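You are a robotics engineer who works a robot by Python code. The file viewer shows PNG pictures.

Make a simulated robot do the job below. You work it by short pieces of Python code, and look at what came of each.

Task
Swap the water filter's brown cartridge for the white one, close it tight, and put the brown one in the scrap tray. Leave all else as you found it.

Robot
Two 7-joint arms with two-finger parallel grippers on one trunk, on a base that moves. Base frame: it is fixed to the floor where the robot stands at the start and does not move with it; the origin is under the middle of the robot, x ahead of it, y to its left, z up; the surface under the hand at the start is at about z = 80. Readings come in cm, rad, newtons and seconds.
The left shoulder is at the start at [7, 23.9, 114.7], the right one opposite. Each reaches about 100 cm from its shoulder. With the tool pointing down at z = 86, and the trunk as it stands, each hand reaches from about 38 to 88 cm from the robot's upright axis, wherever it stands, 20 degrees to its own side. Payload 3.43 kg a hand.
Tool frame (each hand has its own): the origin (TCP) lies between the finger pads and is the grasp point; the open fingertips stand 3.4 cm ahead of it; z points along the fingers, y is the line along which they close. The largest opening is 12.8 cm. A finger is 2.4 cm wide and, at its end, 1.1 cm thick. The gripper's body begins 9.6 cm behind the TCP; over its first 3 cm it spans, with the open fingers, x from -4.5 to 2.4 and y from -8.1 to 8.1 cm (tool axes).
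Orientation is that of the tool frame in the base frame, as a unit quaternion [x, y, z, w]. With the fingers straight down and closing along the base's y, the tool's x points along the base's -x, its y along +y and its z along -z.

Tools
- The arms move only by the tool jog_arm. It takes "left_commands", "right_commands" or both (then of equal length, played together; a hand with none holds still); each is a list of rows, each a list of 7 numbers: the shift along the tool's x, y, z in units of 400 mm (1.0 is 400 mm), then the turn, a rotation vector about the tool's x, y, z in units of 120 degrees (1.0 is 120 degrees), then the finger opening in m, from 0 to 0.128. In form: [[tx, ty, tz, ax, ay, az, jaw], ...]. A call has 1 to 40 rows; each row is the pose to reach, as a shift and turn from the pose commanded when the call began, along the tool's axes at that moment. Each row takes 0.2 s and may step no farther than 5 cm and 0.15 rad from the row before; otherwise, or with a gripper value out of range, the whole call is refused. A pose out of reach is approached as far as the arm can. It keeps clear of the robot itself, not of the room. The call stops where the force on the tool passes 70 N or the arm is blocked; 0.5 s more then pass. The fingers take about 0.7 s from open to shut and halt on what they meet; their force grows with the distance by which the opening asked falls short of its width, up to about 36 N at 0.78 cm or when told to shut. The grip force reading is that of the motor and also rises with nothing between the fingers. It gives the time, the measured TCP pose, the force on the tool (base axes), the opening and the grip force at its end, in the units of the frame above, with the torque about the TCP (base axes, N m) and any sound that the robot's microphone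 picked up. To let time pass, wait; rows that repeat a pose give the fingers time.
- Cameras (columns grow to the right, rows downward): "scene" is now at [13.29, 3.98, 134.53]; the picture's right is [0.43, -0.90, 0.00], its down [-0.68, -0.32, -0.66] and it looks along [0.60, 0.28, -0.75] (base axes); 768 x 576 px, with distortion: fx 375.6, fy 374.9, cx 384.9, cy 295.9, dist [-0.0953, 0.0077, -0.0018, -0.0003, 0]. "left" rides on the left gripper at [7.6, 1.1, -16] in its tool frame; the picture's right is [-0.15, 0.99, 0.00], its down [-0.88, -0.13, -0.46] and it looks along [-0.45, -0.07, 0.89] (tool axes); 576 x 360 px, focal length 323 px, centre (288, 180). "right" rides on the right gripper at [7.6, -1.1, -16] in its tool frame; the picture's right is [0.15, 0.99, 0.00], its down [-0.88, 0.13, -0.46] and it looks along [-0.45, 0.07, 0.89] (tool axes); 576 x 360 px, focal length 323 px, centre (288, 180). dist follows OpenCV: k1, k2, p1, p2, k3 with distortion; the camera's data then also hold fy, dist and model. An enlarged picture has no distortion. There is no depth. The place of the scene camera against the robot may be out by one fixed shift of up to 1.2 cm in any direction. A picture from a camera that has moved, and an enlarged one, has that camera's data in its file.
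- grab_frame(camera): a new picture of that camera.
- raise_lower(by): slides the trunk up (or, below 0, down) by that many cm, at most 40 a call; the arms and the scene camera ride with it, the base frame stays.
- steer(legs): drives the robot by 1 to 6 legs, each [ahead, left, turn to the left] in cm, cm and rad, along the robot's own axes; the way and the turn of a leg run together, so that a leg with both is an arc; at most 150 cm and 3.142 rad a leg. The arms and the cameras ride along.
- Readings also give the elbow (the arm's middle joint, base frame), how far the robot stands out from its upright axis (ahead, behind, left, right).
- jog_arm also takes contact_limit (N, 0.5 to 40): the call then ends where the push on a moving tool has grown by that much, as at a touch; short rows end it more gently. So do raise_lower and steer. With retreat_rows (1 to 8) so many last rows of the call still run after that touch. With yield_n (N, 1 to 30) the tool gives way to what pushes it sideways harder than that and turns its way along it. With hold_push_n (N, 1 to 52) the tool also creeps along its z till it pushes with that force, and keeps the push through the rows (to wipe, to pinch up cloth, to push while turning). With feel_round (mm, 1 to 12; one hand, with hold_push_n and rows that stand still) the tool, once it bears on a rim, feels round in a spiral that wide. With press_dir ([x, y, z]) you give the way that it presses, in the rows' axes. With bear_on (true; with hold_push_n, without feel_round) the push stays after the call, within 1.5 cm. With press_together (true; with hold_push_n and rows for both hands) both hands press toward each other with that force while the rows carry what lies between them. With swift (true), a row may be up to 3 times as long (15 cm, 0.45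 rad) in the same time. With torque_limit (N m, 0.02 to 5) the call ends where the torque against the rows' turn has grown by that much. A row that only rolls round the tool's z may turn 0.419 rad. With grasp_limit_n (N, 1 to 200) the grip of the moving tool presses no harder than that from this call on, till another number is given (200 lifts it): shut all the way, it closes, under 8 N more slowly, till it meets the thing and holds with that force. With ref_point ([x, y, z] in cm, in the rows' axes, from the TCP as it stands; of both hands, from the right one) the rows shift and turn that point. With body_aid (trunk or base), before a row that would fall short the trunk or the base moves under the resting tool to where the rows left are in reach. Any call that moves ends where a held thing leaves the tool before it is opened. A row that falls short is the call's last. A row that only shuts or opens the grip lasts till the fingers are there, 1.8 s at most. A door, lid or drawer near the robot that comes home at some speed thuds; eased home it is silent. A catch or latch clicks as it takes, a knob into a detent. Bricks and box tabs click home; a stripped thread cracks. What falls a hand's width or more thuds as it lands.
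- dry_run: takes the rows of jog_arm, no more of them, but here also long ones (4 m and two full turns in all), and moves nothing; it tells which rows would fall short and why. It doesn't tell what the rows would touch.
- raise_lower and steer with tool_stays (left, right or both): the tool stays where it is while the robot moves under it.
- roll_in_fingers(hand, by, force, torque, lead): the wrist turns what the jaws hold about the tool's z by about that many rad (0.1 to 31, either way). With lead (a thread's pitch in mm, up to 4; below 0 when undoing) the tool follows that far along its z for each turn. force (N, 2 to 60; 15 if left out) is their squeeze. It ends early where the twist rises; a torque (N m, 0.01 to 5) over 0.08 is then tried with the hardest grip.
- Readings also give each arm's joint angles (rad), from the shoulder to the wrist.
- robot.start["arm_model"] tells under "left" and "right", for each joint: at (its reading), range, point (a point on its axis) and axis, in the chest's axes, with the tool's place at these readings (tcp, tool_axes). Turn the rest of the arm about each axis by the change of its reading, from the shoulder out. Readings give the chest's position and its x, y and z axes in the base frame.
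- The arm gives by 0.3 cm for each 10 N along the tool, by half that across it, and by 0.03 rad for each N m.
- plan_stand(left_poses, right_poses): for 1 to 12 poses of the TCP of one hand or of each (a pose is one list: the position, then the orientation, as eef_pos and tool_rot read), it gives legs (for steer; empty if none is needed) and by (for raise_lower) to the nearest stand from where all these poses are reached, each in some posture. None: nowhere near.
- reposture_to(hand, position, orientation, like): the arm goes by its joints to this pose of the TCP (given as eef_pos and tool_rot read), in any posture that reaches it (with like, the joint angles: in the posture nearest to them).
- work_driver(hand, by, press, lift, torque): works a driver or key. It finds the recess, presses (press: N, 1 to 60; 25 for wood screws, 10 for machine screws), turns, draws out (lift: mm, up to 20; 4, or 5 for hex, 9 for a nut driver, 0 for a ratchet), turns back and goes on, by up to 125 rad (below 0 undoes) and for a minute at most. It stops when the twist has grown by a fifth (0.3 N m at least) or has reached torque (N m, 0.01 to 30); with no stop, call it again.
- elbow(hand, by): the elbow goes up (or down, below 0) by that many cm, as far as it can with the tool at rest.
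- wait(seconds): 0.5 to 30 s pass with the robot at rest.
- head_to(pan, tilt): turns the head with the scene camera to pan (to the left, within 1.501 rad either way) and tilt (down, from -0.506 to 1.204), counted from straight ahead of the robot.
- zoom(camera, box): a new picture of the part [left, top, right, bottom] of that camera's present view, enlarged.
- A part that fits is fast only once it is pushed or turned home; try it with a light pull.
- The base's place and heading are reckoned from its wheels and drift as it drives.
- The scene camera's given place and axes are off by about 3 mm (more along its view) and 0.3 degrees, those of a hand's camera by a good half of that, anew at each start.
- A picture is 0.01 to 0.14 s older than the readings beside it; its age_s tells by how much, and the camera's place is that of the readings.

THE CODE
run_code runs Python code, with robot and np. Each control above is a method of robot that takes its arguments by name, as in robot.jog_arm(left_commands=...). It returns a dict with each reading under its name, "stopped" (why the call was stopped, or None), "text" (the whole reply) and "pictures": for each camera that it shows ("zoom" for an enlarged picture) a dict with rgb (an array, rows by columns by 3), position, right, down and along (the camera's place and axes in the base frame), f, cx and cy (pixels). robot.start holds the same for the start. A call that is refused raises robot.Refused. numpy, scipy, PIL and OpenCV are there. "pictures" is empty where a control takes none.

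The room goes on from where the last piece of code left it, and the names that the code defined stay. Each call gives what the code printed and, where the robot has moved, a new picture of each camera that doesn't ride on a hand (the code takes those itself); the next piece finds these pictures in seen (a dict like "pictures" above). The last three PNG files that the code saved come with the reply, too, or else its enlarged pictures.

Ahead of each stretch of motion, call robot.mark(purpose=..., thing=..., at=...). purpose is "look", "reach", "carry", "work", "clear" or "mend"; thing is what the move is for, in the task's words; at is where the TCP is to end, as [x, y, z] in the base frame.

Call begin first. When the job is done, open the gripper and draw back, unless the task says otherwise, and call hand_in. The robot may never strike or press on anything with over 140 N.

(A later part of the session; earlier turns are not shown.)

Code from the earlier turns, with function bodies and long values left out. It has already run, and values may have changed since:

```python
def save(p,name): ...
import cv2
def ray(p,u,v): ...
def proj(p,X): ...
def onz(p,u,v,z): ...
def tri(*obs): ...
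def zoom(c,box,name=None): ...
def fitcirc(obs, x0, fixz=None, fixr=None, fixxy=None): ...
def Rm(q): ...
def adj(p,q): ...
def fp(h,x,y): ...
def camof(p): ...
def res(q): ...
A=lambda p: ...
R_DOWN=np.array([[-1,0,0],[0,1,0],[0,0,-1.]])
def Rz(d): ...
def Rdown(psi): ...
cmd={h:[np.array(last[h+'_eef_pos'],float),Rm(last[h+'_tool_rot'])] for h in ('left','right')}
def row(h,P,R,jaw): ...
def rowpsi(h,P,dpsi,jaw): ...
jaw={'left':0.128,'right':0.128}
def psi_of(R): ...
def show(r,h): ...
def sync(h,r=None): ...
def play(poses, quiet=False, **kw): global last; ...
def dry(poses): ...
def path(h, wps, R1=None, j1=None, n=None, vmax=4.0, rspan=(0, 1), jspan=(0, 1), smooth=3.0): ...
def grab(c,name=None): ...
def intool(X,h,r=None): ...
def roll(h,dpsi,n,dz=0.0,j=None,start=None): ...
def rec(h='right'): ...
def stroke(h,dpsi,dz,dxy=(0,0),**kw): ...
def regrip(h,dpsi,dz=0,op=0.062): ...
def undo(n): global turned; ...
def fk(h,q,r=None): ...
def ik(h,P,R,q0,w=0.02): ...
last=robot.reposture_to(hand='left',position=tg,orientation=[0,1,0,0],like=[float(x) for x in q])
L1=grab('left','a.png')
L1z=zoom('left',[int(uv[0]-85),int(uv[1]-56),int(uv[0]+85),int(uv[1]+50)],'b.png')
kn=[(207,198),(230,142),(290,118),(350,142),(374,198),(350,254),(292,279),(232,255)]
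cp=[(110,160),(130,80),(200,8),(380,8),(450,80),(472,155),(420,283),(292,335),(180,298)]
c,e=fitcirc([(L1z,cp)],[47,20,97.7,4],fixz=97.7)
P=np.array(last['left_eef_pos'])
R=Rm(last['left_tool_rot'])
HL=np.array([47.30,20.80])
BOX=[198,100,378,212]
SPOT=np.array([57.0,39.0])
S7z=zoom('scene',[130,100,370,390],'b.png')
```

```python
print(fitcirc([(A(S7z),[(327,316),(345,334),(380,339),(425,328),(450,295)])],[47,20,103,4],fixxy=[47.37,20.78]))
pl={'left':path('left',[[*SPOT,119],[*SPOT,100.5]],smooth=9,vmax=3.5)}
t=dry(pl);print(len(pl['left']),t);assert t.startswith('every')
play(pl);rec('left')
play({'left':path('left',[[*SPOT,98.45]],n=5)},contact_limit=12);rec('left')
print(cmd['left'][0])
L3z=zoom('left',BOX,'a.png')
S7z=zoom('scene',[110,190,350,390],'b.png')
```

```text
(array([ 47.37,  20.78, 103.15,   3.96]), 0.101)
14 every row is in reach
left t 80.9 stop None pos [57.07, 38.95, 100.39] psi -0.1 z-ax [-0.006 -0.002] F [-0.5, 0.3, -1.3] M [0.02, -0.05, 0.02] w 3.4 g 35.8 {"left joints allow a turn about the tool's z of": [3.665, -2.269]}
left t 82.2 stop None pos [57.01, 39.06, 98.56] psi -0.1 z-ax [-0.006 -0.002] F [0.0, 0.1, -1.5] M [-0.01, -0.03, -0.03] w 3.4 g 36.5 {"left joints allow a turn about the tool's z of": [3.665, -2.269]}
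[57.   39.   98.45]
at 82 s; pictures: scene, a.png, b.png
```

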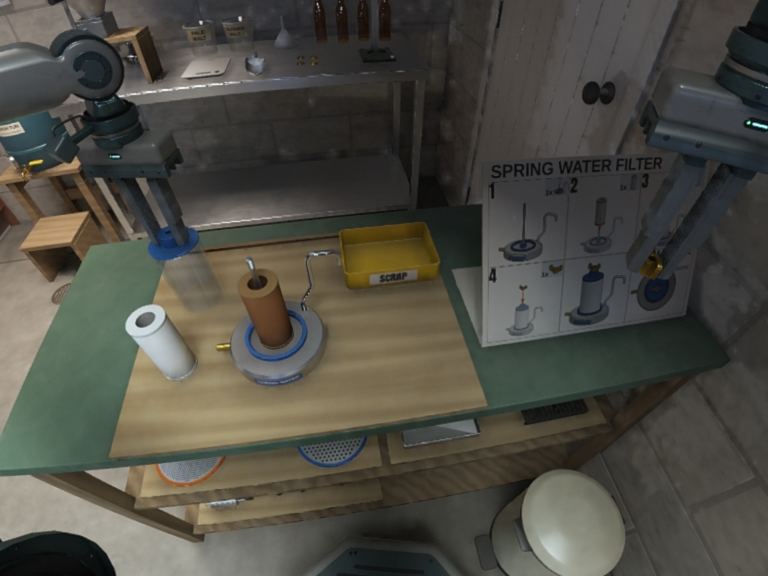

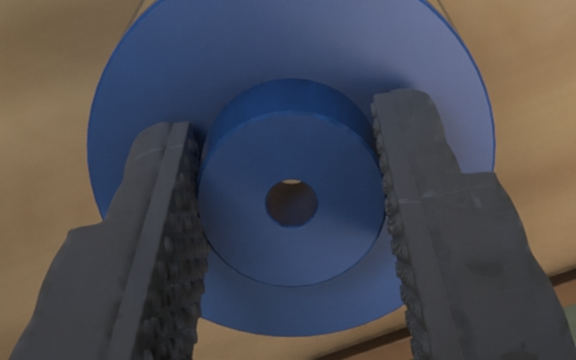

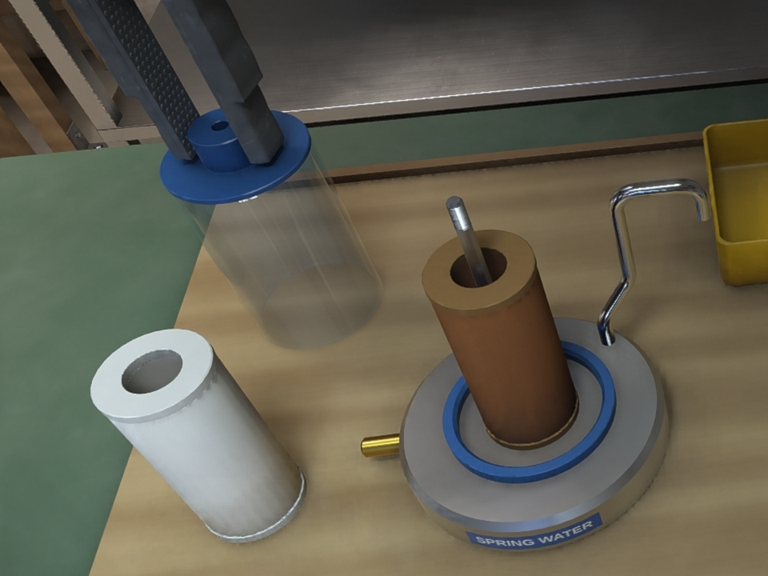

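```python
def settle(h,thr=0.3,step=0.15,nmax=5):
    for i in range(nmax):
        if last[h+'_force'][2]>thr: return True
        play({h:[(cmd[h][0]-[0,0,step],cmd[h][1],jaw[h])]});rec(h)
    return last[h+'_force'][2]>thr
ok=settle('left')
print(ok,cmd['left'][0])
if ok:
    HSPOT=cmd['left'][0].copy()
    robot.mark(purpose='clear',thing="the water filter's housing",at=[*SPOT,103])
    play({'left':[(*cmd['left'],0.06)]})
    L4z=zoom('left',BOX,'a.png')
    robot.mark(purpose='reach',thing="the brown cartridge",at=[*HL,95.7])
    pl={'left':path('left',[[*SPOT,107],[*HL,107],[*HL,95.7]],j1=0.08,jspan=(0,0.5),smooth=[4,2.5],vmax=3.5)}
    t=dry(pl);print(len(pl['left']),t);assert t.startswith('every')
    play(pl);rec('left')
    L5z=zoom('left',[168,100,408,250],'c.png')
    S8z=zoom('scene',[110,190,350,390],'b.png')
```

```text
left t 82.5 stop None pos [56.99, 39.05, 98.56] psi -0.1 z-ax [-0.004 -0.002] F [-1.5, -1.2, 1.7] M [0.04, 0.0, 0.0] w 3.4 g 35.5 {"left joints allow a turn about the tool's z of": [3.665, -2.269]}
True [57.  39.  98.3]
left t 83.3 stop None pos [57.08, 39.09, 98.37] psi -0.1 z-ax [-0.006 -0.002] F [-0.3, -0.2, 0.9] M [-0.03, 0.02, 0.01] w 6.04 g 0.0 {'left_mean force': [0.44, -0.24, 0.53], 'right_mean force': [-0.12, -0.07, -0.49], "left joints allow a turn about the tool's z of": [3.665, -2.269]}
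14 every row is in reach
left t 86.5 stop None pos [47.37, 20.87, 95.61] psi 0.1 z-ax [-0.     0.004] F [0.0, 0.7, 0.2] M [-0.02, -0.01, 0.0] w 8.02 g 0.0 {"left joints allow a turn about the tool's z of": [4.363, -1.745]}
at 87 s; pictures: scene, a.png, c.png, b.png
```

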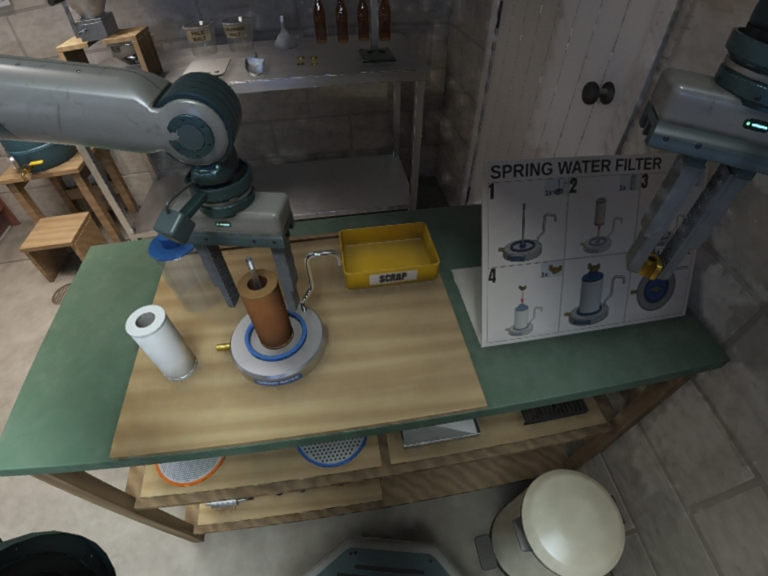

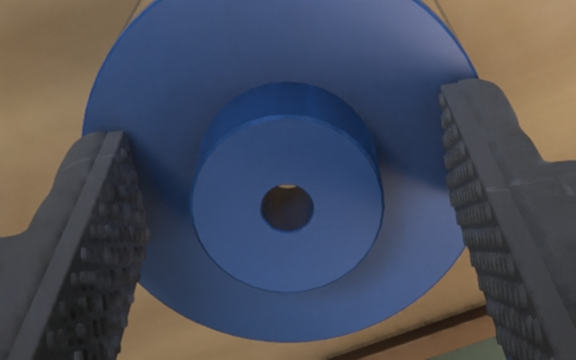

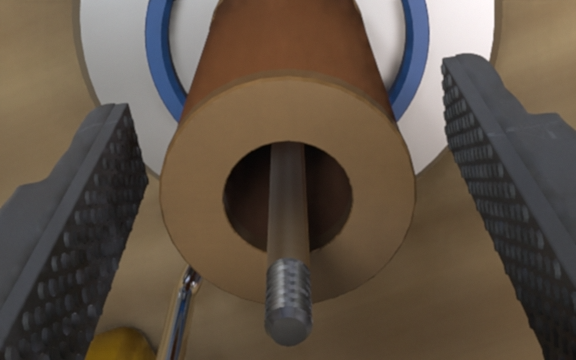

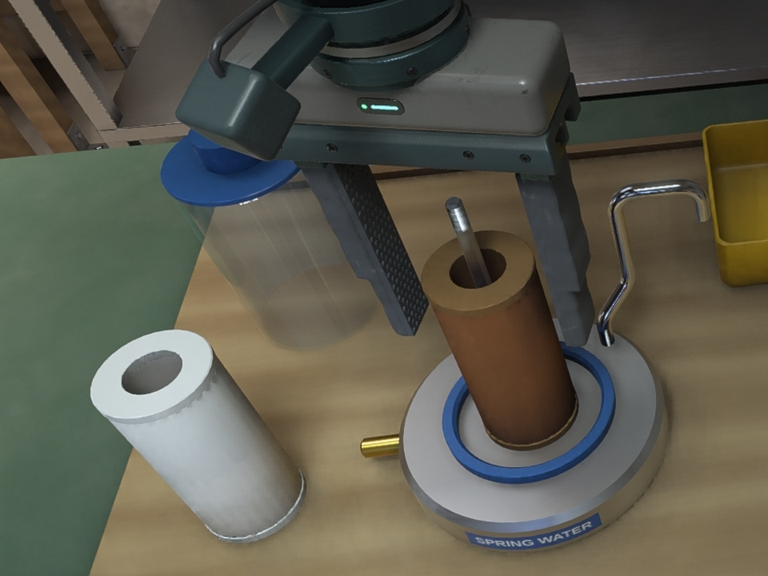

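```python
play({'left':[(*cmd['left'],0.0)]},grasp_limit_n=25);rec('left')
BOXC=[168,100,408,250]
L6z=zoom('left',BOXC,'a.png')
TRAY=np.array([68.9,4.8])
robot.mark(purpose='carry',thing="the brown cartridge",at=[*TRAY,93])
play({'left':path('left',[[*HL,98.2]],n=4)},contact_limit=12);rec('left')
if not last['stopped'] and np.linalg.norm(last['left_force'])<6:
    play({'left':path('left',[[*HL,114.8]],vmax=2.6)});rec('left')
S9z=zoom('scene',[180,150,460,390],'b.png')
S9b=zoom('scene',[235,295,325,370],'c.png')
```

```text
left t 88.1 stop None pos [47.38, 20.86, 95.63] psi 0.1 z-ax [-0.002  0.004] F [-0.2, 0.8, 0.4] M [0.01, -0.04, 0.0] w 5.47 g 21.2 {'left_mean force': [-0.2, 0.03, 0.29], 'right_mean force': [0.06, -0.01, -0.46], "left joints allow a turn about the tool's z of": [4.363, -1.745]}
left t 89.8 stop None pos [47.39, 20.83, 98.22] psi -0.1 z-ax [-0.006  0.002] F [-0.1, 0.5, -1.4] M [-0.02, 0.0, -0.02] w 5.47 g 21.4 {"left joints allow a turn about the tool's z of": [4.363, -1.745]}
left t 92.0 stop None pos [47.3, 20.93, 114.73] psi -0.1 z-ax [-0.006  0.002] F [0.0, 0.4, -0.8] M [0.04, 0.0, 0.0] w 5.47 g 21.7 {"left joints allow a turn about the tool's z of": [4.363, -2.094]}
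at 92 s; pictures: scene, a.png, b.png, c.png
```

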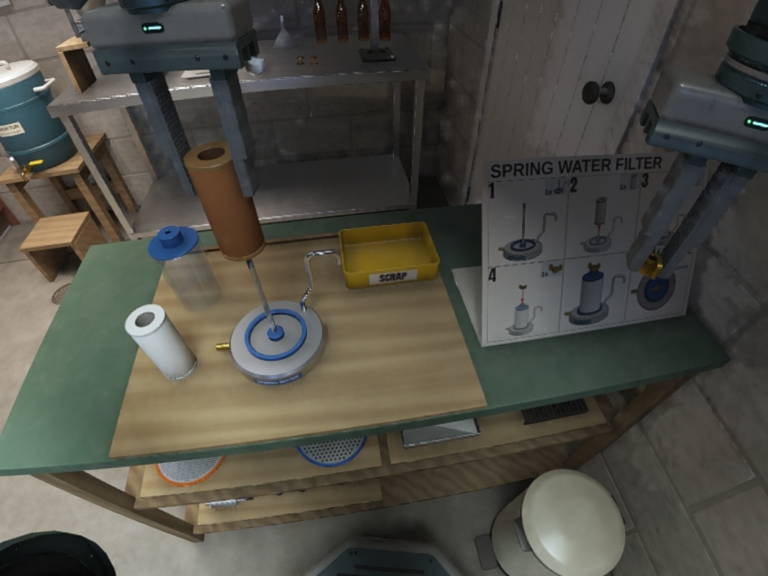

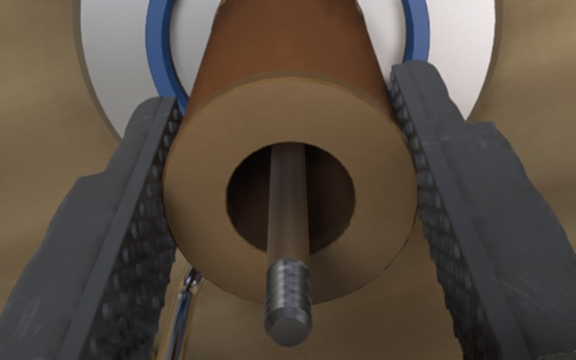

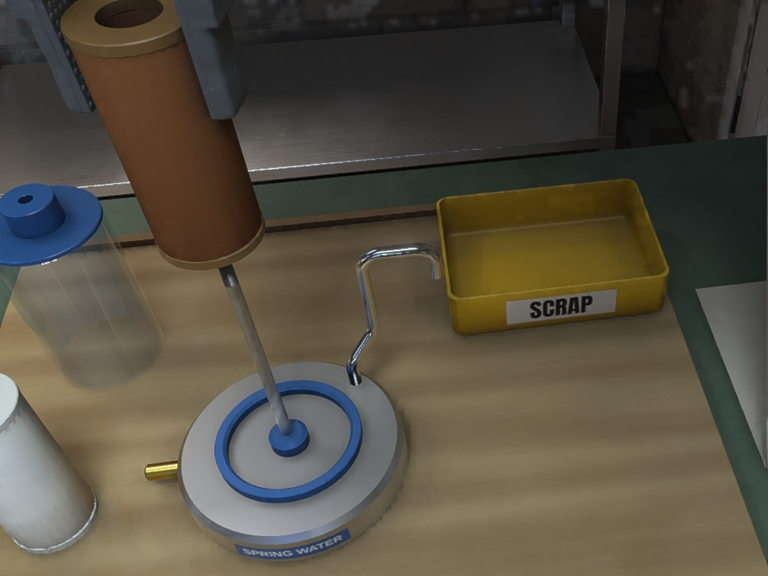

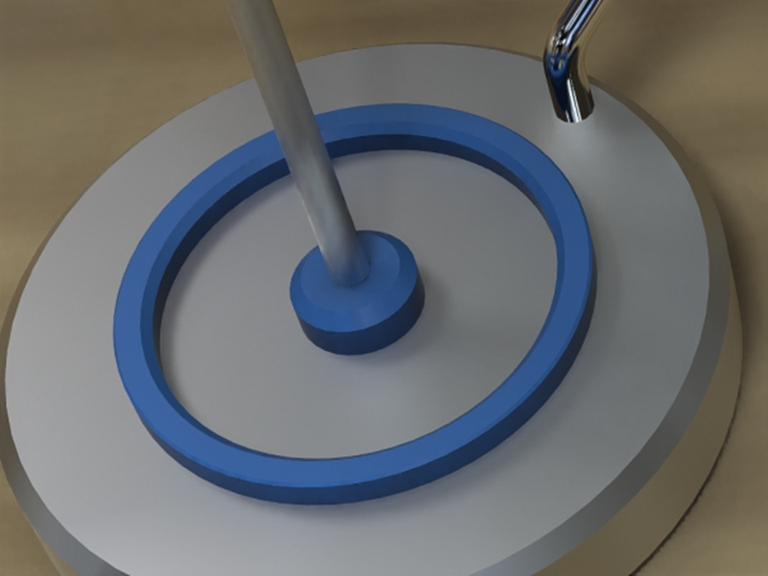

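```python
a9=A(S9z)
print([onz(a9,*uv,85.4).round(1) for uv in [(438,199),(636,180),(669,275),(450,299)]])
pl={'left':path('left',[[*TRAY,113.5],[*TRAY,94.5]],smooth=7,vmax=3.8)}
t=dry(pl);print(len(pl['left']),t);assert t.startswith('every')
play(pl);rec('left')
if not last['stopped']:
    play({'left':path('left',[[*TRAY,92.85]],n=4)},contact_limit=12);rec('left')
    ok=settle('left');print(ok,cmd['left'][0])
L7=grab('left','a.png')
S10z=zoom('scene',[300,170,480,305],'b.png')
```

```text
[array([73.1, 14.5, 85.4]), array([77.2, -2.8, 85.4]), array([65. , -5.6, 85.4]), array([60.9, 11.6, 85.4])]
15 every row is in reach
left t 96.3 stop None pos [68.94, 4.85, 94.5] psi -0.1 z-ax [-0.006  0.002] F [0.6, 0.2, -1.8] M [0.03, 0.0, -0.02] w 5.47 g 21.3 {"left joints allow a turn about the tool's z of": [4.014, -2.269]}
left t 97.5 stop None pos [68.86, 4.77, 93.19] psi -0.1 z-ax [-0.006  0.002] F [-2.0, 0.3, 4.0] M [-0.01, 0.06, -0.03] w 5.47 g 22.3 {"left joints allow a turn about the tool's z of": [4.014, -2.269]}
True [68.9   4.8  92.85]
at 98 s; pictures: scene, a.png, b.png
```

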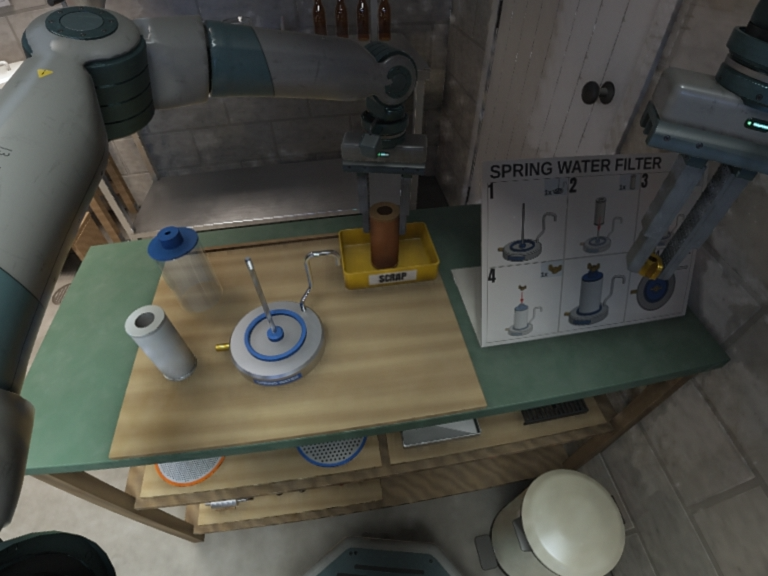

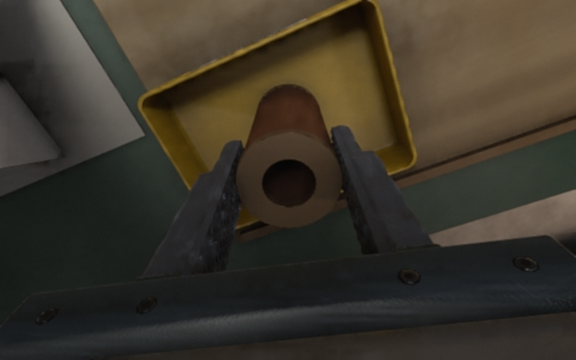

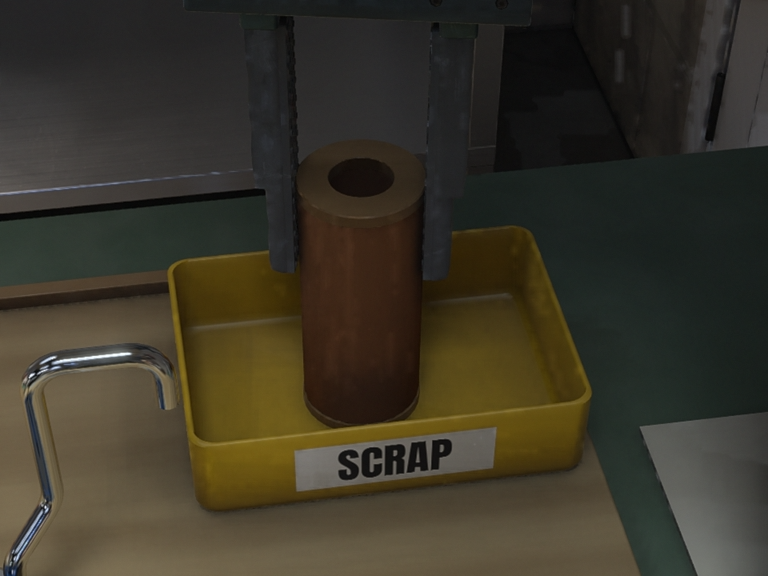

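```python
robot.mark(purpose='clear',thing="the brown cartridge",at=[*TRAY,100])
play({'left':[(*cmd['left'],0.08)]})
W=np.array([41.74,36.45])
robot.mark(purpose='reach',thing="the white cartridge",at=[*W,92.6])
pl={'left':path('left',[[*TRAY,108],[*W,108],[*W,98.5]],smooth=[6,4.5],vmax=4.2)}
t=dry(pl);print(len(pl['left']),t);assert t.startswith('every')
play(pl);rec('left')
L8z=zoom('left',[208,85,368,185],'a.png')
```

```text
left t 98.9 stop None pos [68.9, 4.75, 93.19] psi -0.1 z-ax [-0.006  0.004] F [0.5, 0.0, -0.3] M [0.0, 0.03, 0.0] w 7.94 g 0.1 {'left_mean force': [-0.12, -0.15, 0.01], 'right_mean force': [0.2, 0.3, -0.39], "left joints allow a turn about the tool's z of": [4.014, -2.269]}
20 every row is in reach
left t 103.7 stop None pos [41.62, 36.45, 98.42] psi -0.1 z-ax [-0.002  0.002] F [0.3, 0.0, 0.6] M [-0.01, -0.02, -0.03] w 7.94 g 0.0 {"left joints allow a turn about the tool's z of": [4.014, -1.92]}
at 104 s; pictures: scene, a.png
```

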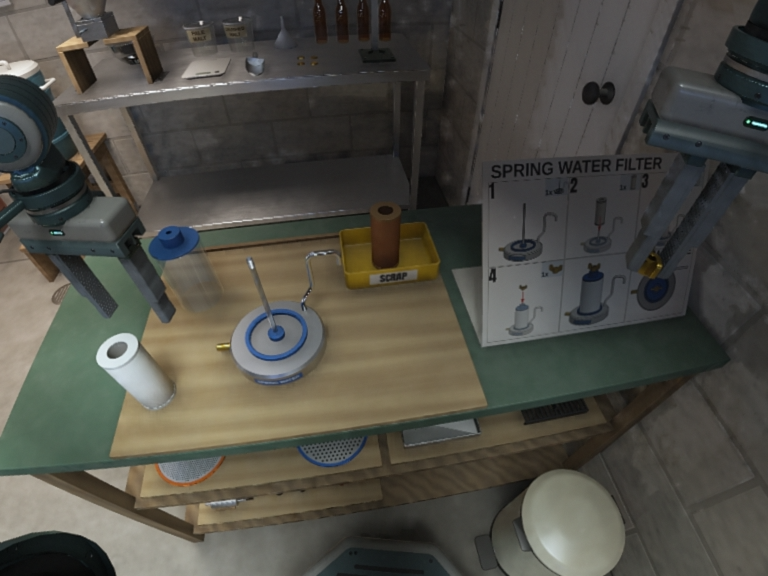

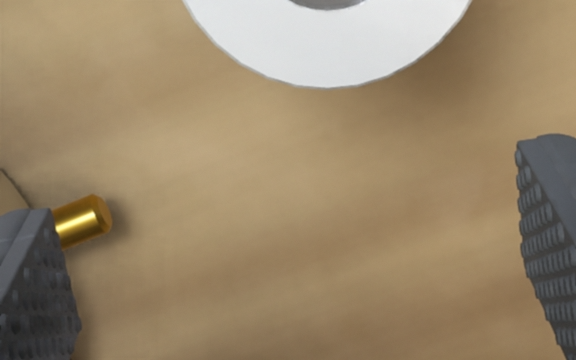

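```python
print(last['text'])
L8=grab('left','a.png')
X=onz(A(seen['scene']),118,351,93.65);print(X)
uv=proj(L8,X)[0];print(uv)
L8z=zoom('left',[int(uv[0]-88),max(0,int(uv[1]-55)),int(uv[0]+88),max(0,int(uv[1]-55))+110],'b.png')
S11z=zoom('scene',[80,200,350,420],'c.png')
```

```text
clock: 103.7
left_eef_pos: [41.62, 36.45, 98.42]
left_tool_rot: [0.001, 1.0, 0.001, -0.001]
left_force: [0.3, 0.0, 0.6]
left_moment: [-0.01, -0.02, -0.03]
left_grip_width: 7.94
left_grasp_force: 0.0
left_joint angles: [2.145, 1.253, -1.997, 2.325, 1.778, -1.546, 1.03]
left_elbow: [21.54, 63.84, 122.4]
right_eef_pos: [42.01, -24.1, 111.76]
right_tool_rot: [0.133, 0.991, 0.002, 0.003]
right_force: [-0.2, -0.9, 0.2]
right_moment: [0.02, 0.0, 0.02]
right_grip_width: 1.82
right_grasp_force: 36.3
right_joint angles: [2.002, 0.909, -1.429, 2.234, -1.065, 1.766, -1.48]
right_elbow: [33.09, -55.81, 127.28]
left joints allow a turn about the tool's z of: [4.014, -1.92]
trunk travel left (down, up): [-62.8, 31.2]
robot x, y, heading: [0.12, 0.04, 0.001]
stands out: [47.1, 29.9, 71.5, 63.0]
chest position: [0.41, 0.01, 114.89]
chest axes: [[1.0, 0.0, -0.003], [0.0, 1.0, -0.0004], [0.003, 0.0004, 1.0]]
head pan, tilt: [0.082, 0.848]
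[36.37  37.869 93.65 ]
[296.353  54.929]
at 104 s; pictures: a.png, b.png, c.png
```

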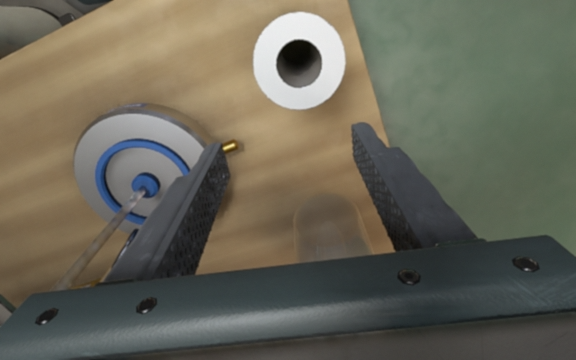

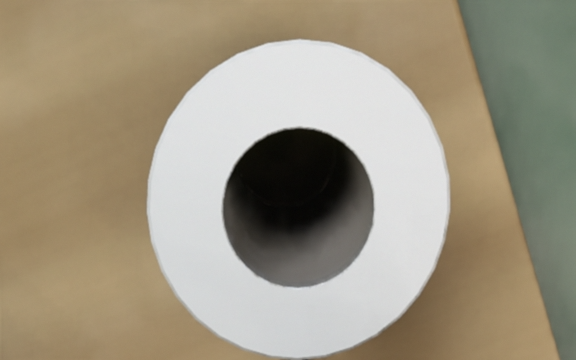

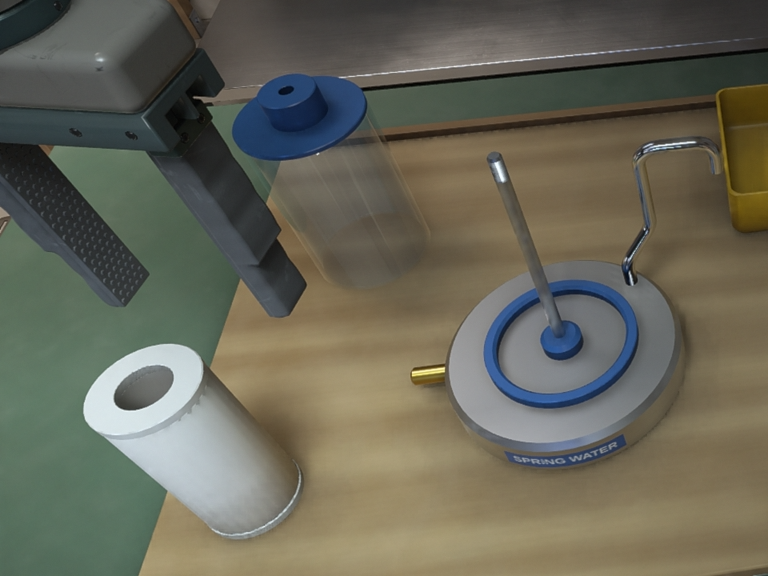

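```python
wo=[(147,200),(175,104),(235,53),(300,39),(370,56),(427,112),(451,198),(415,305),(355,350),(245,350),(180,300)]
wi=[(222,207),(245,151),(299,127),(353,152),(375,207),(352,264),(298,287),(244,264)]
for pts in (wo,wi):
    c,e=fitcirc([(L8z,pts)],[36,38,93.65,2],fixz=93.65);print(c,e,intool(c,'left'))
a11=A(S11z)
print('scene white',onz(a11,144,387,93.65),'rod top',onz(a11,494,157,101.25),'housing hole',onz(a11,286,90,96.6))
tl=intool(c,'left')+np.array([0.2,-0.07,0])
W=cmd['left'][0][:2]+np.array([-tl[0],tl[1]]);print(W)
pl={'left':path('left',[[*W,98.5],[*W,92.6]],smooth=2.5,vmax=2.2)}
print(len(pl['left']),dry(pl))
print(dry({'left':[(np.array(p),R_DOWN,0.05) for p in ([*W,92.6],[*W,105],[*W,115],[*HL,115])]}))
```

```text
[36.92 37.98 93.65  2.84] 0.023 [4.69 1.51 4.78]
[36.92 37.97 93.65  1.41] 0.009 [4.69 1.5  4.78]
scene white [36.519 38.091 93.65 ] rod top [ 47.249  20.792 101.25 ] housing hole [57.201 39.186 96.6  ]
[36.85 37.88]
6 every row is in reach
every row is in reach
at 104 s; pictures: scene
```

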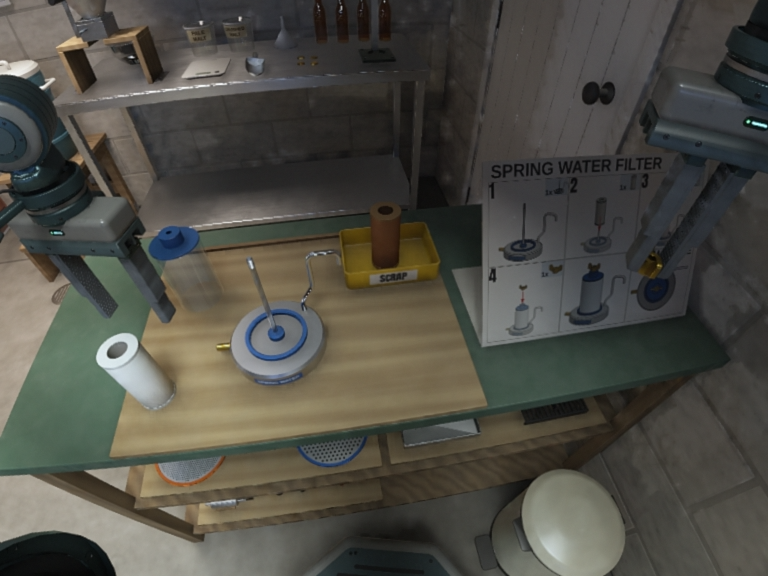

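```python
W=np.array([36.8,37.9])
robot.mark(purpose='reach',thing="the white cartridge",at=[*W,92.6])
play({'left':path('left',[[*W,98.5],[*W,92.6]],smooth=2.5,vmax=2.0,j1=0.084,jspan=(0,0.3))});rec('left')
L9z=zoom('left',BOXC,'a.png')
```

```text
left t 106.4 stop None pos [36.88, 38.0, 92.67] psi 0.0 z-ax [-0.004  0.   ] F [-0.2, 0.7, -0.1] M [-0.03, 0.01, -0.01] w 8.37 g 0.0 {"left joints allow a turn about the tool's z of": [4.014, -1.92]}
at 106 s; pictures: scene, a.png
```

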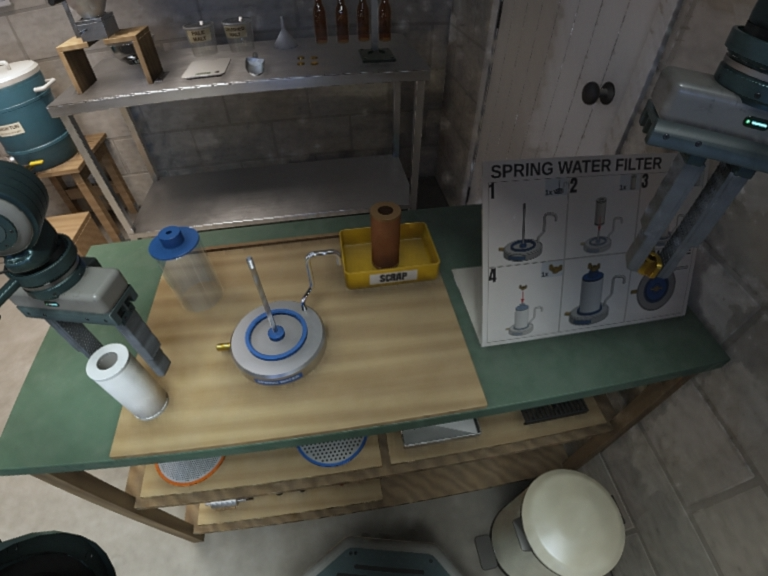

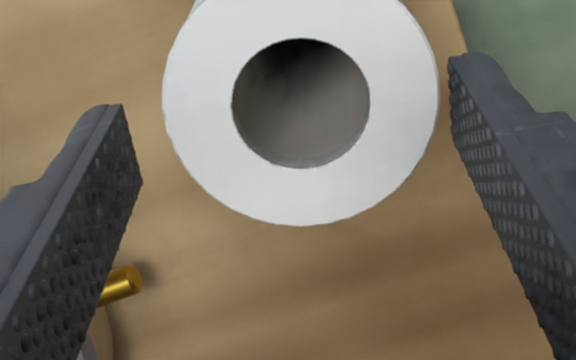

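```python
import time
def holefit(p,z):
    g=cv2.cvtColor(np.asarray(p['rgb']).astype(np.uint8),cv2.COLOR_RGB2HSV)
    m=((g[...,2]>175)&(g[...,1]<30)).astype(np.uint8)
    cs,hi=cv2.findContours(m,cv2.RETR_CCOMP,cv2.CHAIN_APPROX_NONE)
    cs=[c for c,h_ in zip(cs,hi[0]) if h_[3]>=0]; c=max(cs,key=cv2.contourArea)[::8,0]
    X=onz(p,*c.mean(0),z)
    return fitcirc([(p,[tuple(map(float,x)) for x in c])],[X[0],X[1],z,1.4],fixz=z)
print(holefit(L9z,93.65))
BOXW=[148,55,428,230]
a=zoom('left',BOXW,'a.png');print(holefit(a,93.65))
last=robot.wait(seconds=1.0);show(last,'left')
b=zoom('left',BOXW,'b.png');c,e=holefit(b,93.65);print(c,e,intool(c,'left'))
```

```text
(array([34.93, 38.5 , 93.65,  1.44]), 0.008)
(array([34.93, 38.5 , 93.65,  1.44]), 0.007)
left t 107.4 stop None pos [36.85, 37.96, 92.68] psi -0.1 z-ax [-0.004  0.   ] F [0.1, -0.5, 0.0] M [-0.03, 0.02, 0.0] w 8.37 g 0.0 {'left_mean force': [-0.16, 0.04, -0.2], 'right_mean force': [-0.03, -0.07, -0.74]}
[34.92 38.51 93.65  1.45] 0.011 [ 1.93  0.55 -0.96]
at 107 s; pictures: scene, a.png, b.png
```

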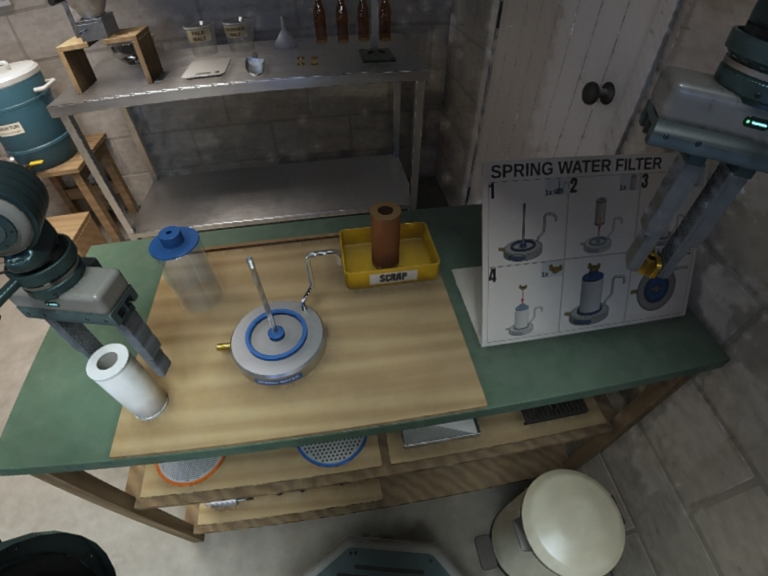

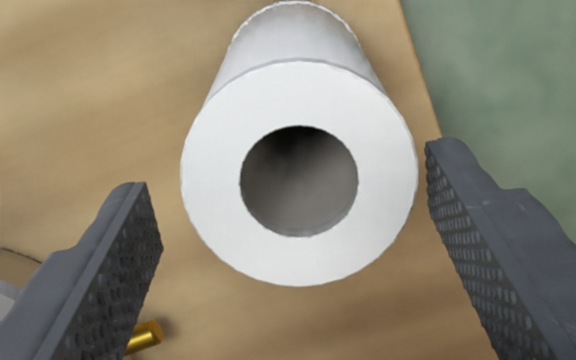

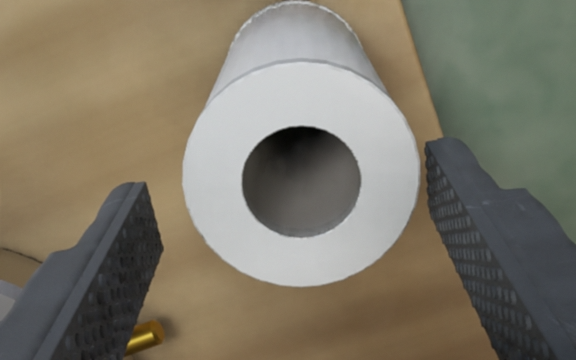

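```python
tl=intool(c,'left')+np.array([0.08,-0.06,0])
W=cmd['left'][0][:2]+np.array([-tl[0],tl[1]]);print(W)
t=dry({'left':[(np.array(p),R_DOWN,0.05) for p in ([*W,92.6],[*W,100],[*W,115],[*HL,115])]});print(t)
assert t.startswith('every')
robot.mark(purpose='reach',thing="the white cartridge",at=[*W,92.6])
play({'left':path('left',[[*W,92.6]],n=3)});rec('left')
b=zoom('left',BOXC,'a.png');c,e=holefit(b,93.65);tl=intool(c,'left');print(c,e,tl)
if np.hypot(tl[0],tl[1])<0.5:
    play({'left':[(*cmd['left'],0.0)]});rec('left')
    L10z=zoom('left',BOXC,'b.png');c,e=holefit(L10z,93.65);print(c,e,intool(c,'left'))
```

```text
[34.79 38.39]
every row is in reach
left t 108.5 stop None pos [34.75, 38.3, 92.68] psi -0.1 z-ax [-0.002  0.   ] F [-0.1, -0.3, -0.1] M [-0.01, -0.02, 0.0] w 8.37 g 0.0 {"left joints allow a turn about the tool's z of": [4.014, -1.92]}
[ 224.46 -459.29   93.65  535.43] 0.013 [-190.7  -497.21   -1.35]
at 108 s; pictures: scene, a.png
```

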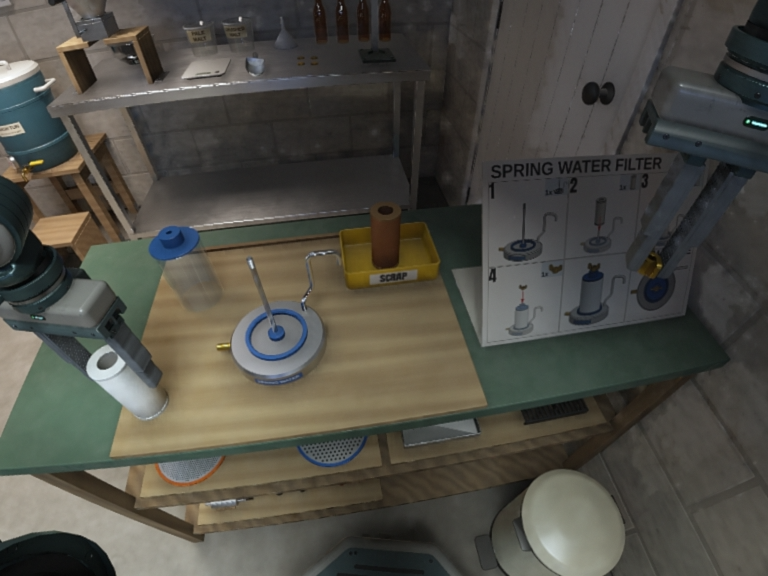

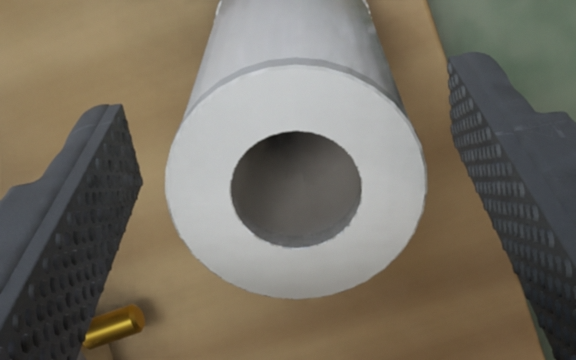

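```python
play({'left':[(*cmd['left'],0.0)]});rec('left')
L10z=zoom('left',BOXC,'a.png')
assert abs(last['left_grip_width']-5.47)<0.2
robot.mark(purpose='carry',thing="the white cartridge",at=[*HL,95.7])
HW=HL+np.array([0.18,0.0])
pl={'left':path('left',[[*(W+[1,-1.5]),115.5],[*HW,115.0]],smooth=9,vmax=3.8)}
t=dry(pl);print(len(pl['left']),t);assert t.startswith('every')
print([(round(float(np.linalg.norm(p[:2]-HL)),1),round(float(p[2]),1)) for p,_,_ in pl['left']])
play(pl);rec('left')
L11z=zoom('left',BOXC,'b.png')
S12z=zoom('scene',[180,150,460,390],'c.png')
```

```text
left t 110.5 stop None pos [34.85, 38.37, 92.51] psi 0.0 z-ax [-0.002  0.   ] F [0.5, 0.2, -0.8] M [0.04, -0.02, -0.03] w 5.46 g 21.6 {'left_mean force': [-0.08, 0.07, 0.35], 'right_mean force': [-0.12, 0.04, -0.7], "left joints allow a turn about the tool's z of": [4.014, -1.92]}
14 every row is in reach
[(21.5, 93.2), (21.4, 95.0), (21.2, 97.9), (20.9, 101.5), (20.6, 105.1), (20.1, 108.7), (18.7, 112.0), (16.0, 114.3), (12.5, 115.2), (8.8, 115.2), (5.2, 115.1), (2.3, 115.1), (0.5, 115.0), (0.2, 115.0)]
left t 114.5 stop None pos [47.43, 20.71, 114.85] psi 0.0 z-ax [-0.002  0.   ] F [0.2, -0.5, -0.8] M [0.01, -0.02, 0.04] w 5.46 g 21.7 {"left joints allow a turn about the tool's z of": [4.363, -2.094]}
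at 114 s; pictures: scene, a.png, b.png, c.png
```

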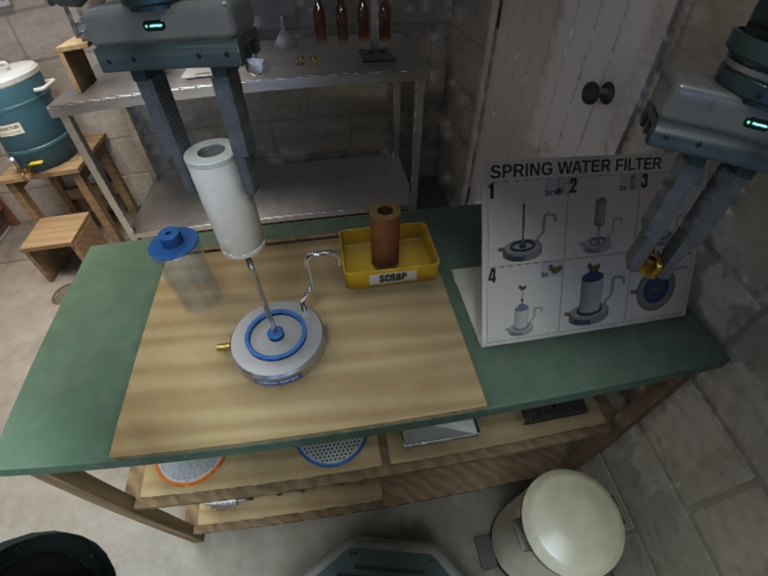

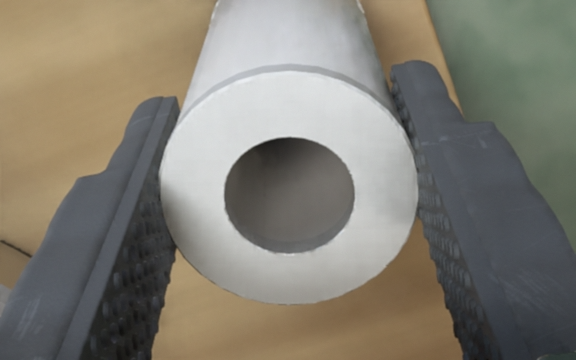

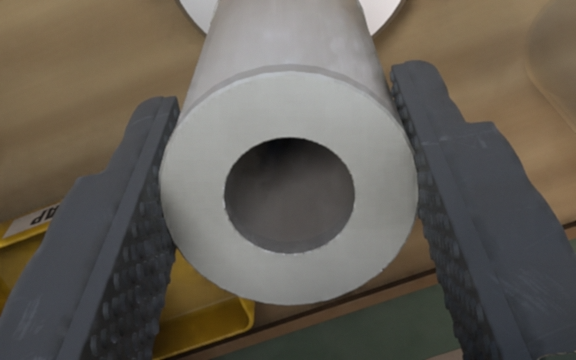

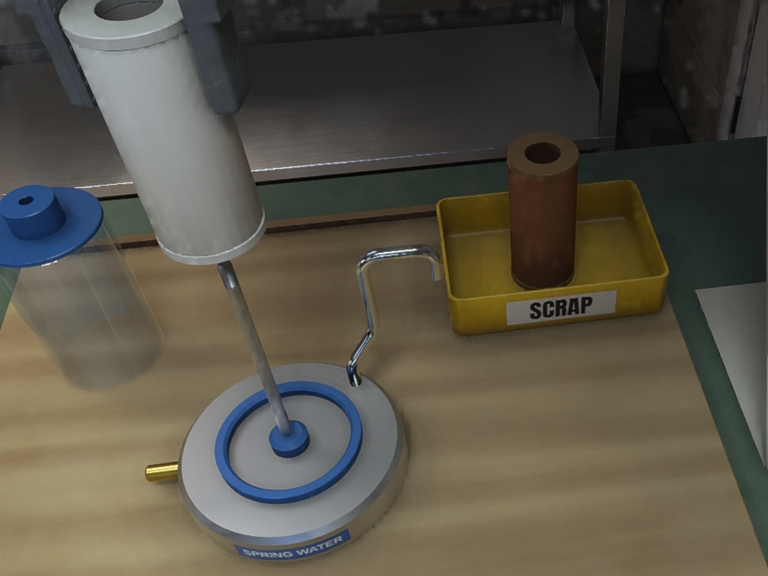

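```python
HW=HL+np.array([0.06,0.0])
play({'left':path('left',[[*HW,111.5]],n=6)},contact_limit=6);rec('left')
if not last['stopped']:
    play({'left':path('left',[[*HW,97.8]],vmax=2.4)});rec('left')
    play({'left':path('left',[[*HW,95.7]],n=5)},contact_limit=12);rec('left')
    if not last['stopped']: print(settle('left',thr=1.5,step=0.12,nmax=3),cmd['left'][0])
L12z=zoom('left',BOXC,'a.png')
S13z=zoom('scene',[195,220,345,390],'b.png')
```

```text
left t 116.5 stop None pos [47.35, 20.81, 111.55] psi 0.0 z-ax [-0.002  0.   ] F [-0.3, 0.1, -0.9] M [-0.03, -0.03, 0.01] w 5.46 g 21.7 {"left joints allow a turn about the tool's z of": [4.363, -2.094]}
left t 118.4 stop None pos [47.39, 20.78, 97.85] psi -0.1 z-ax [-0.002  0.   ] F [0.1, -0.5, -1.1] M [-0.02, 0.0, 0.0] w 5.46 g 21.3 {"left joints allow a turn about the tool's z of": [4.363, -1.745]}
left t 119.9 stop None pos [47.39, 20.89, 95.7] psi 0.0 z-ax [ 0.002 -0.002] F [1.3, -1.1, -1.1] M [-0.05, -0.07, -0.01] w 5.46 g 21.6 {"left joints allow a turn about the tool's z of": [4.363, -1.745]}
left t 120.5 stop None pos [47.39, 20.87, 95.58] psi 0.0 z-ax [0. 0.] F [0.3, 0.6, -0.2] M [0.02, -0.04, -0.01] w 5.46 g 21.8 {"left joints allow a turn about the tool's z of": [4.363, -1.745]}
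left t 120.9 stop None pos [47.39, 20.86, 95.57] psi 0.0 z-ax [0. 0.] F [1.0, 0.0, 1.8] M [0.04, 0.0, -0.02] w 5.46 g 21.3 {"left joints allow a turn about the tool's z of": [4.363, -1.745]}
True [47.36 20.8  95.46]
at 121 s; pictures: scene, a.png, b.png
```

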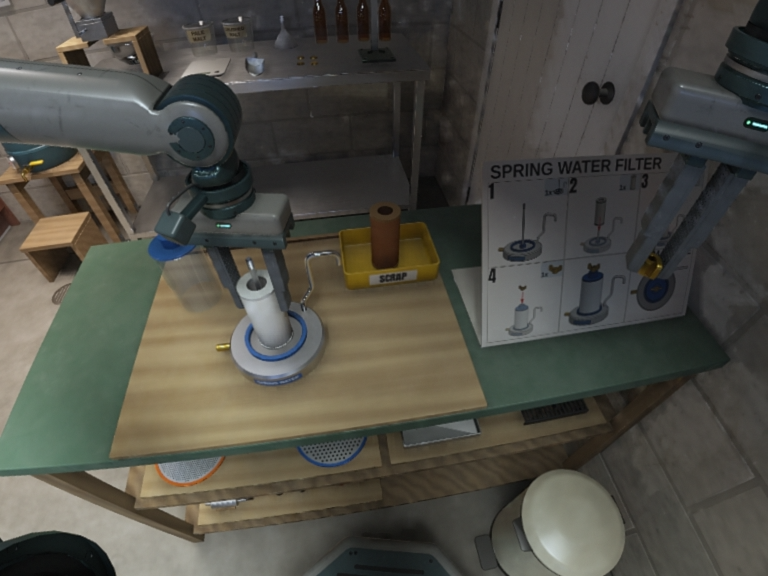

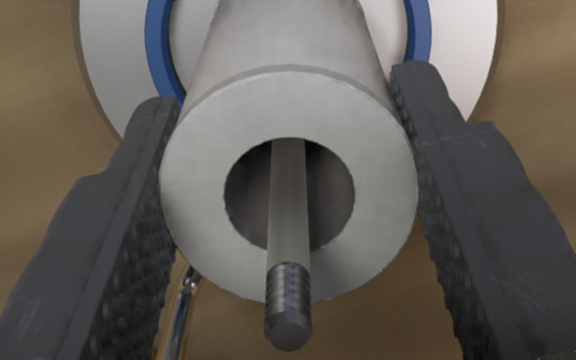

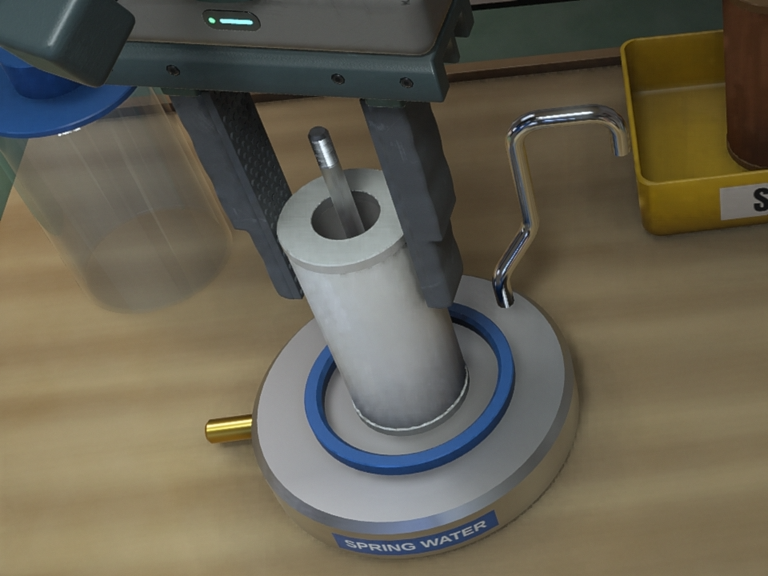

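```python
robot.mark(purpose='clear',thing="the white cartridge",at=[*HW,105])
play({'left':[(*cmd['left'],0.08)]})
SP=HSPOT[:2]+np.array([0.1,-0.04])
robot.mark(purpose='reach',thing="the water filter's housing",at=[*SP,98.35])
pl={'left':path('left',[[*HW,107.5],[*SP,107],[*SP,101.5]],j1=0.06,jspan=(0.4,0.8),smooth=[3,3],vmax=3.5)}
t=dry(pl);print(len(pl['left']),t);assert t.startswith('every')
play(pl);rec('left')
L13z=zoom('left',BOX,'a.png')
print(proj(L13z,[[SP[0]+0.2,SP[1]+0.07,96.6]]))
S14z=zoom('scene',[195,220,345,390],'b.png')
```

```text
left t 121.5 stop None pos [47.5, 20.72, 95.35] psi 0.0 z-ax [-0.004  0.   ] F [-0.3, -0.1, 0.8] M [-0.03, -0.01, -0.04] w 8.05 g 0.0 {'left_mean force': [0.36, 0.31, 1.15], 'right_mean force': [-0.42, -0.06, -0.41], "left joints allow a turn about the tool's z of": [4.363, -1.745]}
14 every row is in reach
left t 125.0 stop None pos [57.04, 38.96, 101.45] psi -0.1 z-ax [0. 0.] F [0.8, -0.4, 0.1] M [0.0, 0.0, -0.03] w 6.15 g 0.1 {"left joints allow a turn about the tool's z of": [3.665, -2.269]}
[[292.301 137.41 ]]
at 125 s; pictures: scene, a.png, b.png
```

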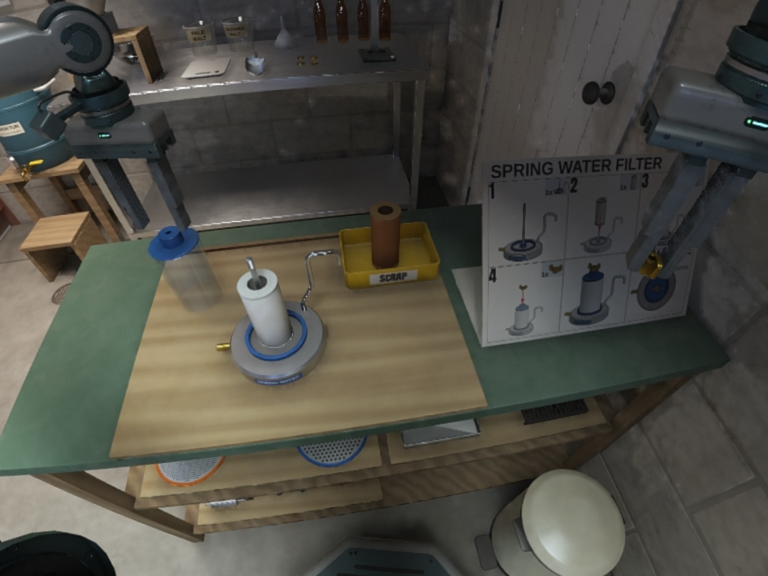

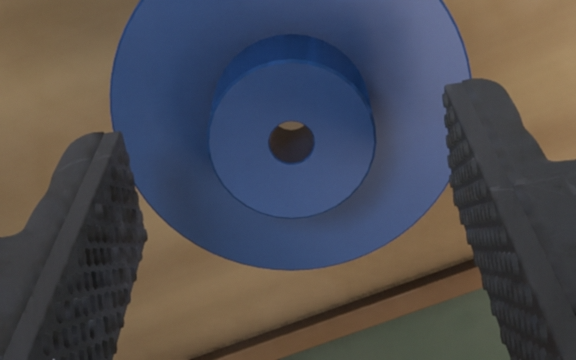

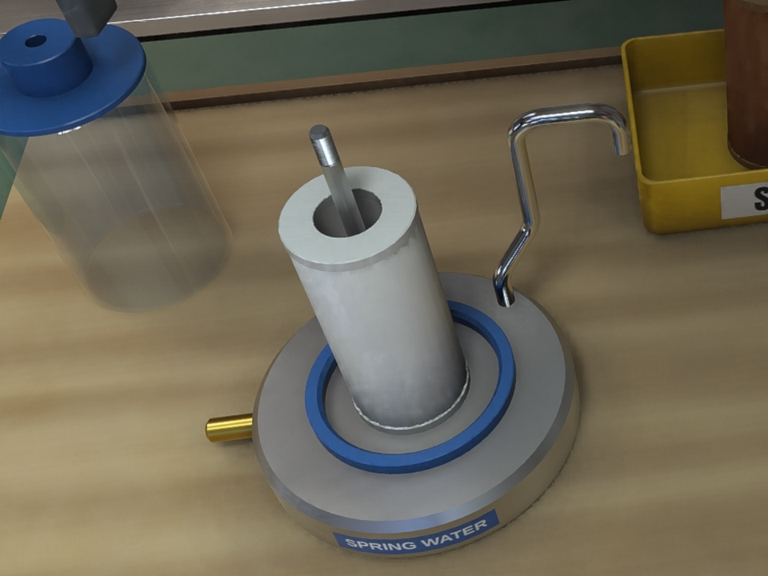

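```python
play({'left':path('left',[[*SP,98.4]],j1=0.05,n=4)});rec('left')
play({'left':[(*cmd['left'],0.0)]},grasp_limit_n=200);rec('left')
L14z=zoom('left',BOX,'a.png')
assert abs(last['left_grip_width']-3.4)<0.1
robot.mark(purpose='carry',thing="the water filter's housing",at=[*HL,101.45])
pl={'left':path('left',[[*SP,121.0],[*HL,120.6]],smooth=8,vmax=3.5)}
t=dry(pl);print(len(pl['left']),t);assert t.startswith('every')
print([(round(float(np.linalg.norm(p[:2]-HL)),1),round(float(p[2]),1)) for p,_,_ in pl['left']])
play(pl);rec('left')
L15z=zoom('left',BOX,'b.png')
S15z=zoom('scene',[130,100,370,390],'c.png')
```

```text
left t 126.8 stop None pos [57.09, 38.91, 98.34] psi -0.1 z-ax [-0.002  0.   ] F [-0.6, 0.9, 0.3] M [-0.01, 0.0, 0.02] w 5.15 g 0.1 {"left joints allow a turn about the tool's z of": [3.665, -2.269]}
left t 128.0 stop None pos [57.1, 39.0, 98.48] psi -0.1 z-ax [-0.004  0.   ] F [-0.1, 0.4, -0.9] M [0.03, 0.0, 0.01] w 3.42 g 36.2 {'left_mean force': [-0.46, 0.03, 0.69], 'right_mean force': [0.17, -0.01, -0.57], "left joints allow a turn about the tool's z of": [3.665, -2.269]}
15 every row is in reach
[(20.6, 98.9), (20.6, 100.5), (20.6, 103.1), (20.6, 106.5), (20.6, 109.9), (20.6, 113.3), (20.1, 116.7), (18.1, 119.4), (14.9, 120.7), (11.5, 120.8), (8.1, 120.8), (4.7, 120.7), (2.1, 120.6), (0.5, 120.6), (0.0, 120.6)]
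left t 131.9 stop None pos [47.27, 20.66, 120.65] psi -0.1 z-ax [-0.004  0.   ] F [-0.7, -0.6, -2.3] M [0.0, 0.0, -0.04] w 3.42 g 36.0 {"left joints allow a turn about the tool's z of": [4.363, -2.269]}
at 132 s; pictures: scene, a.png, b.png, c.png
```

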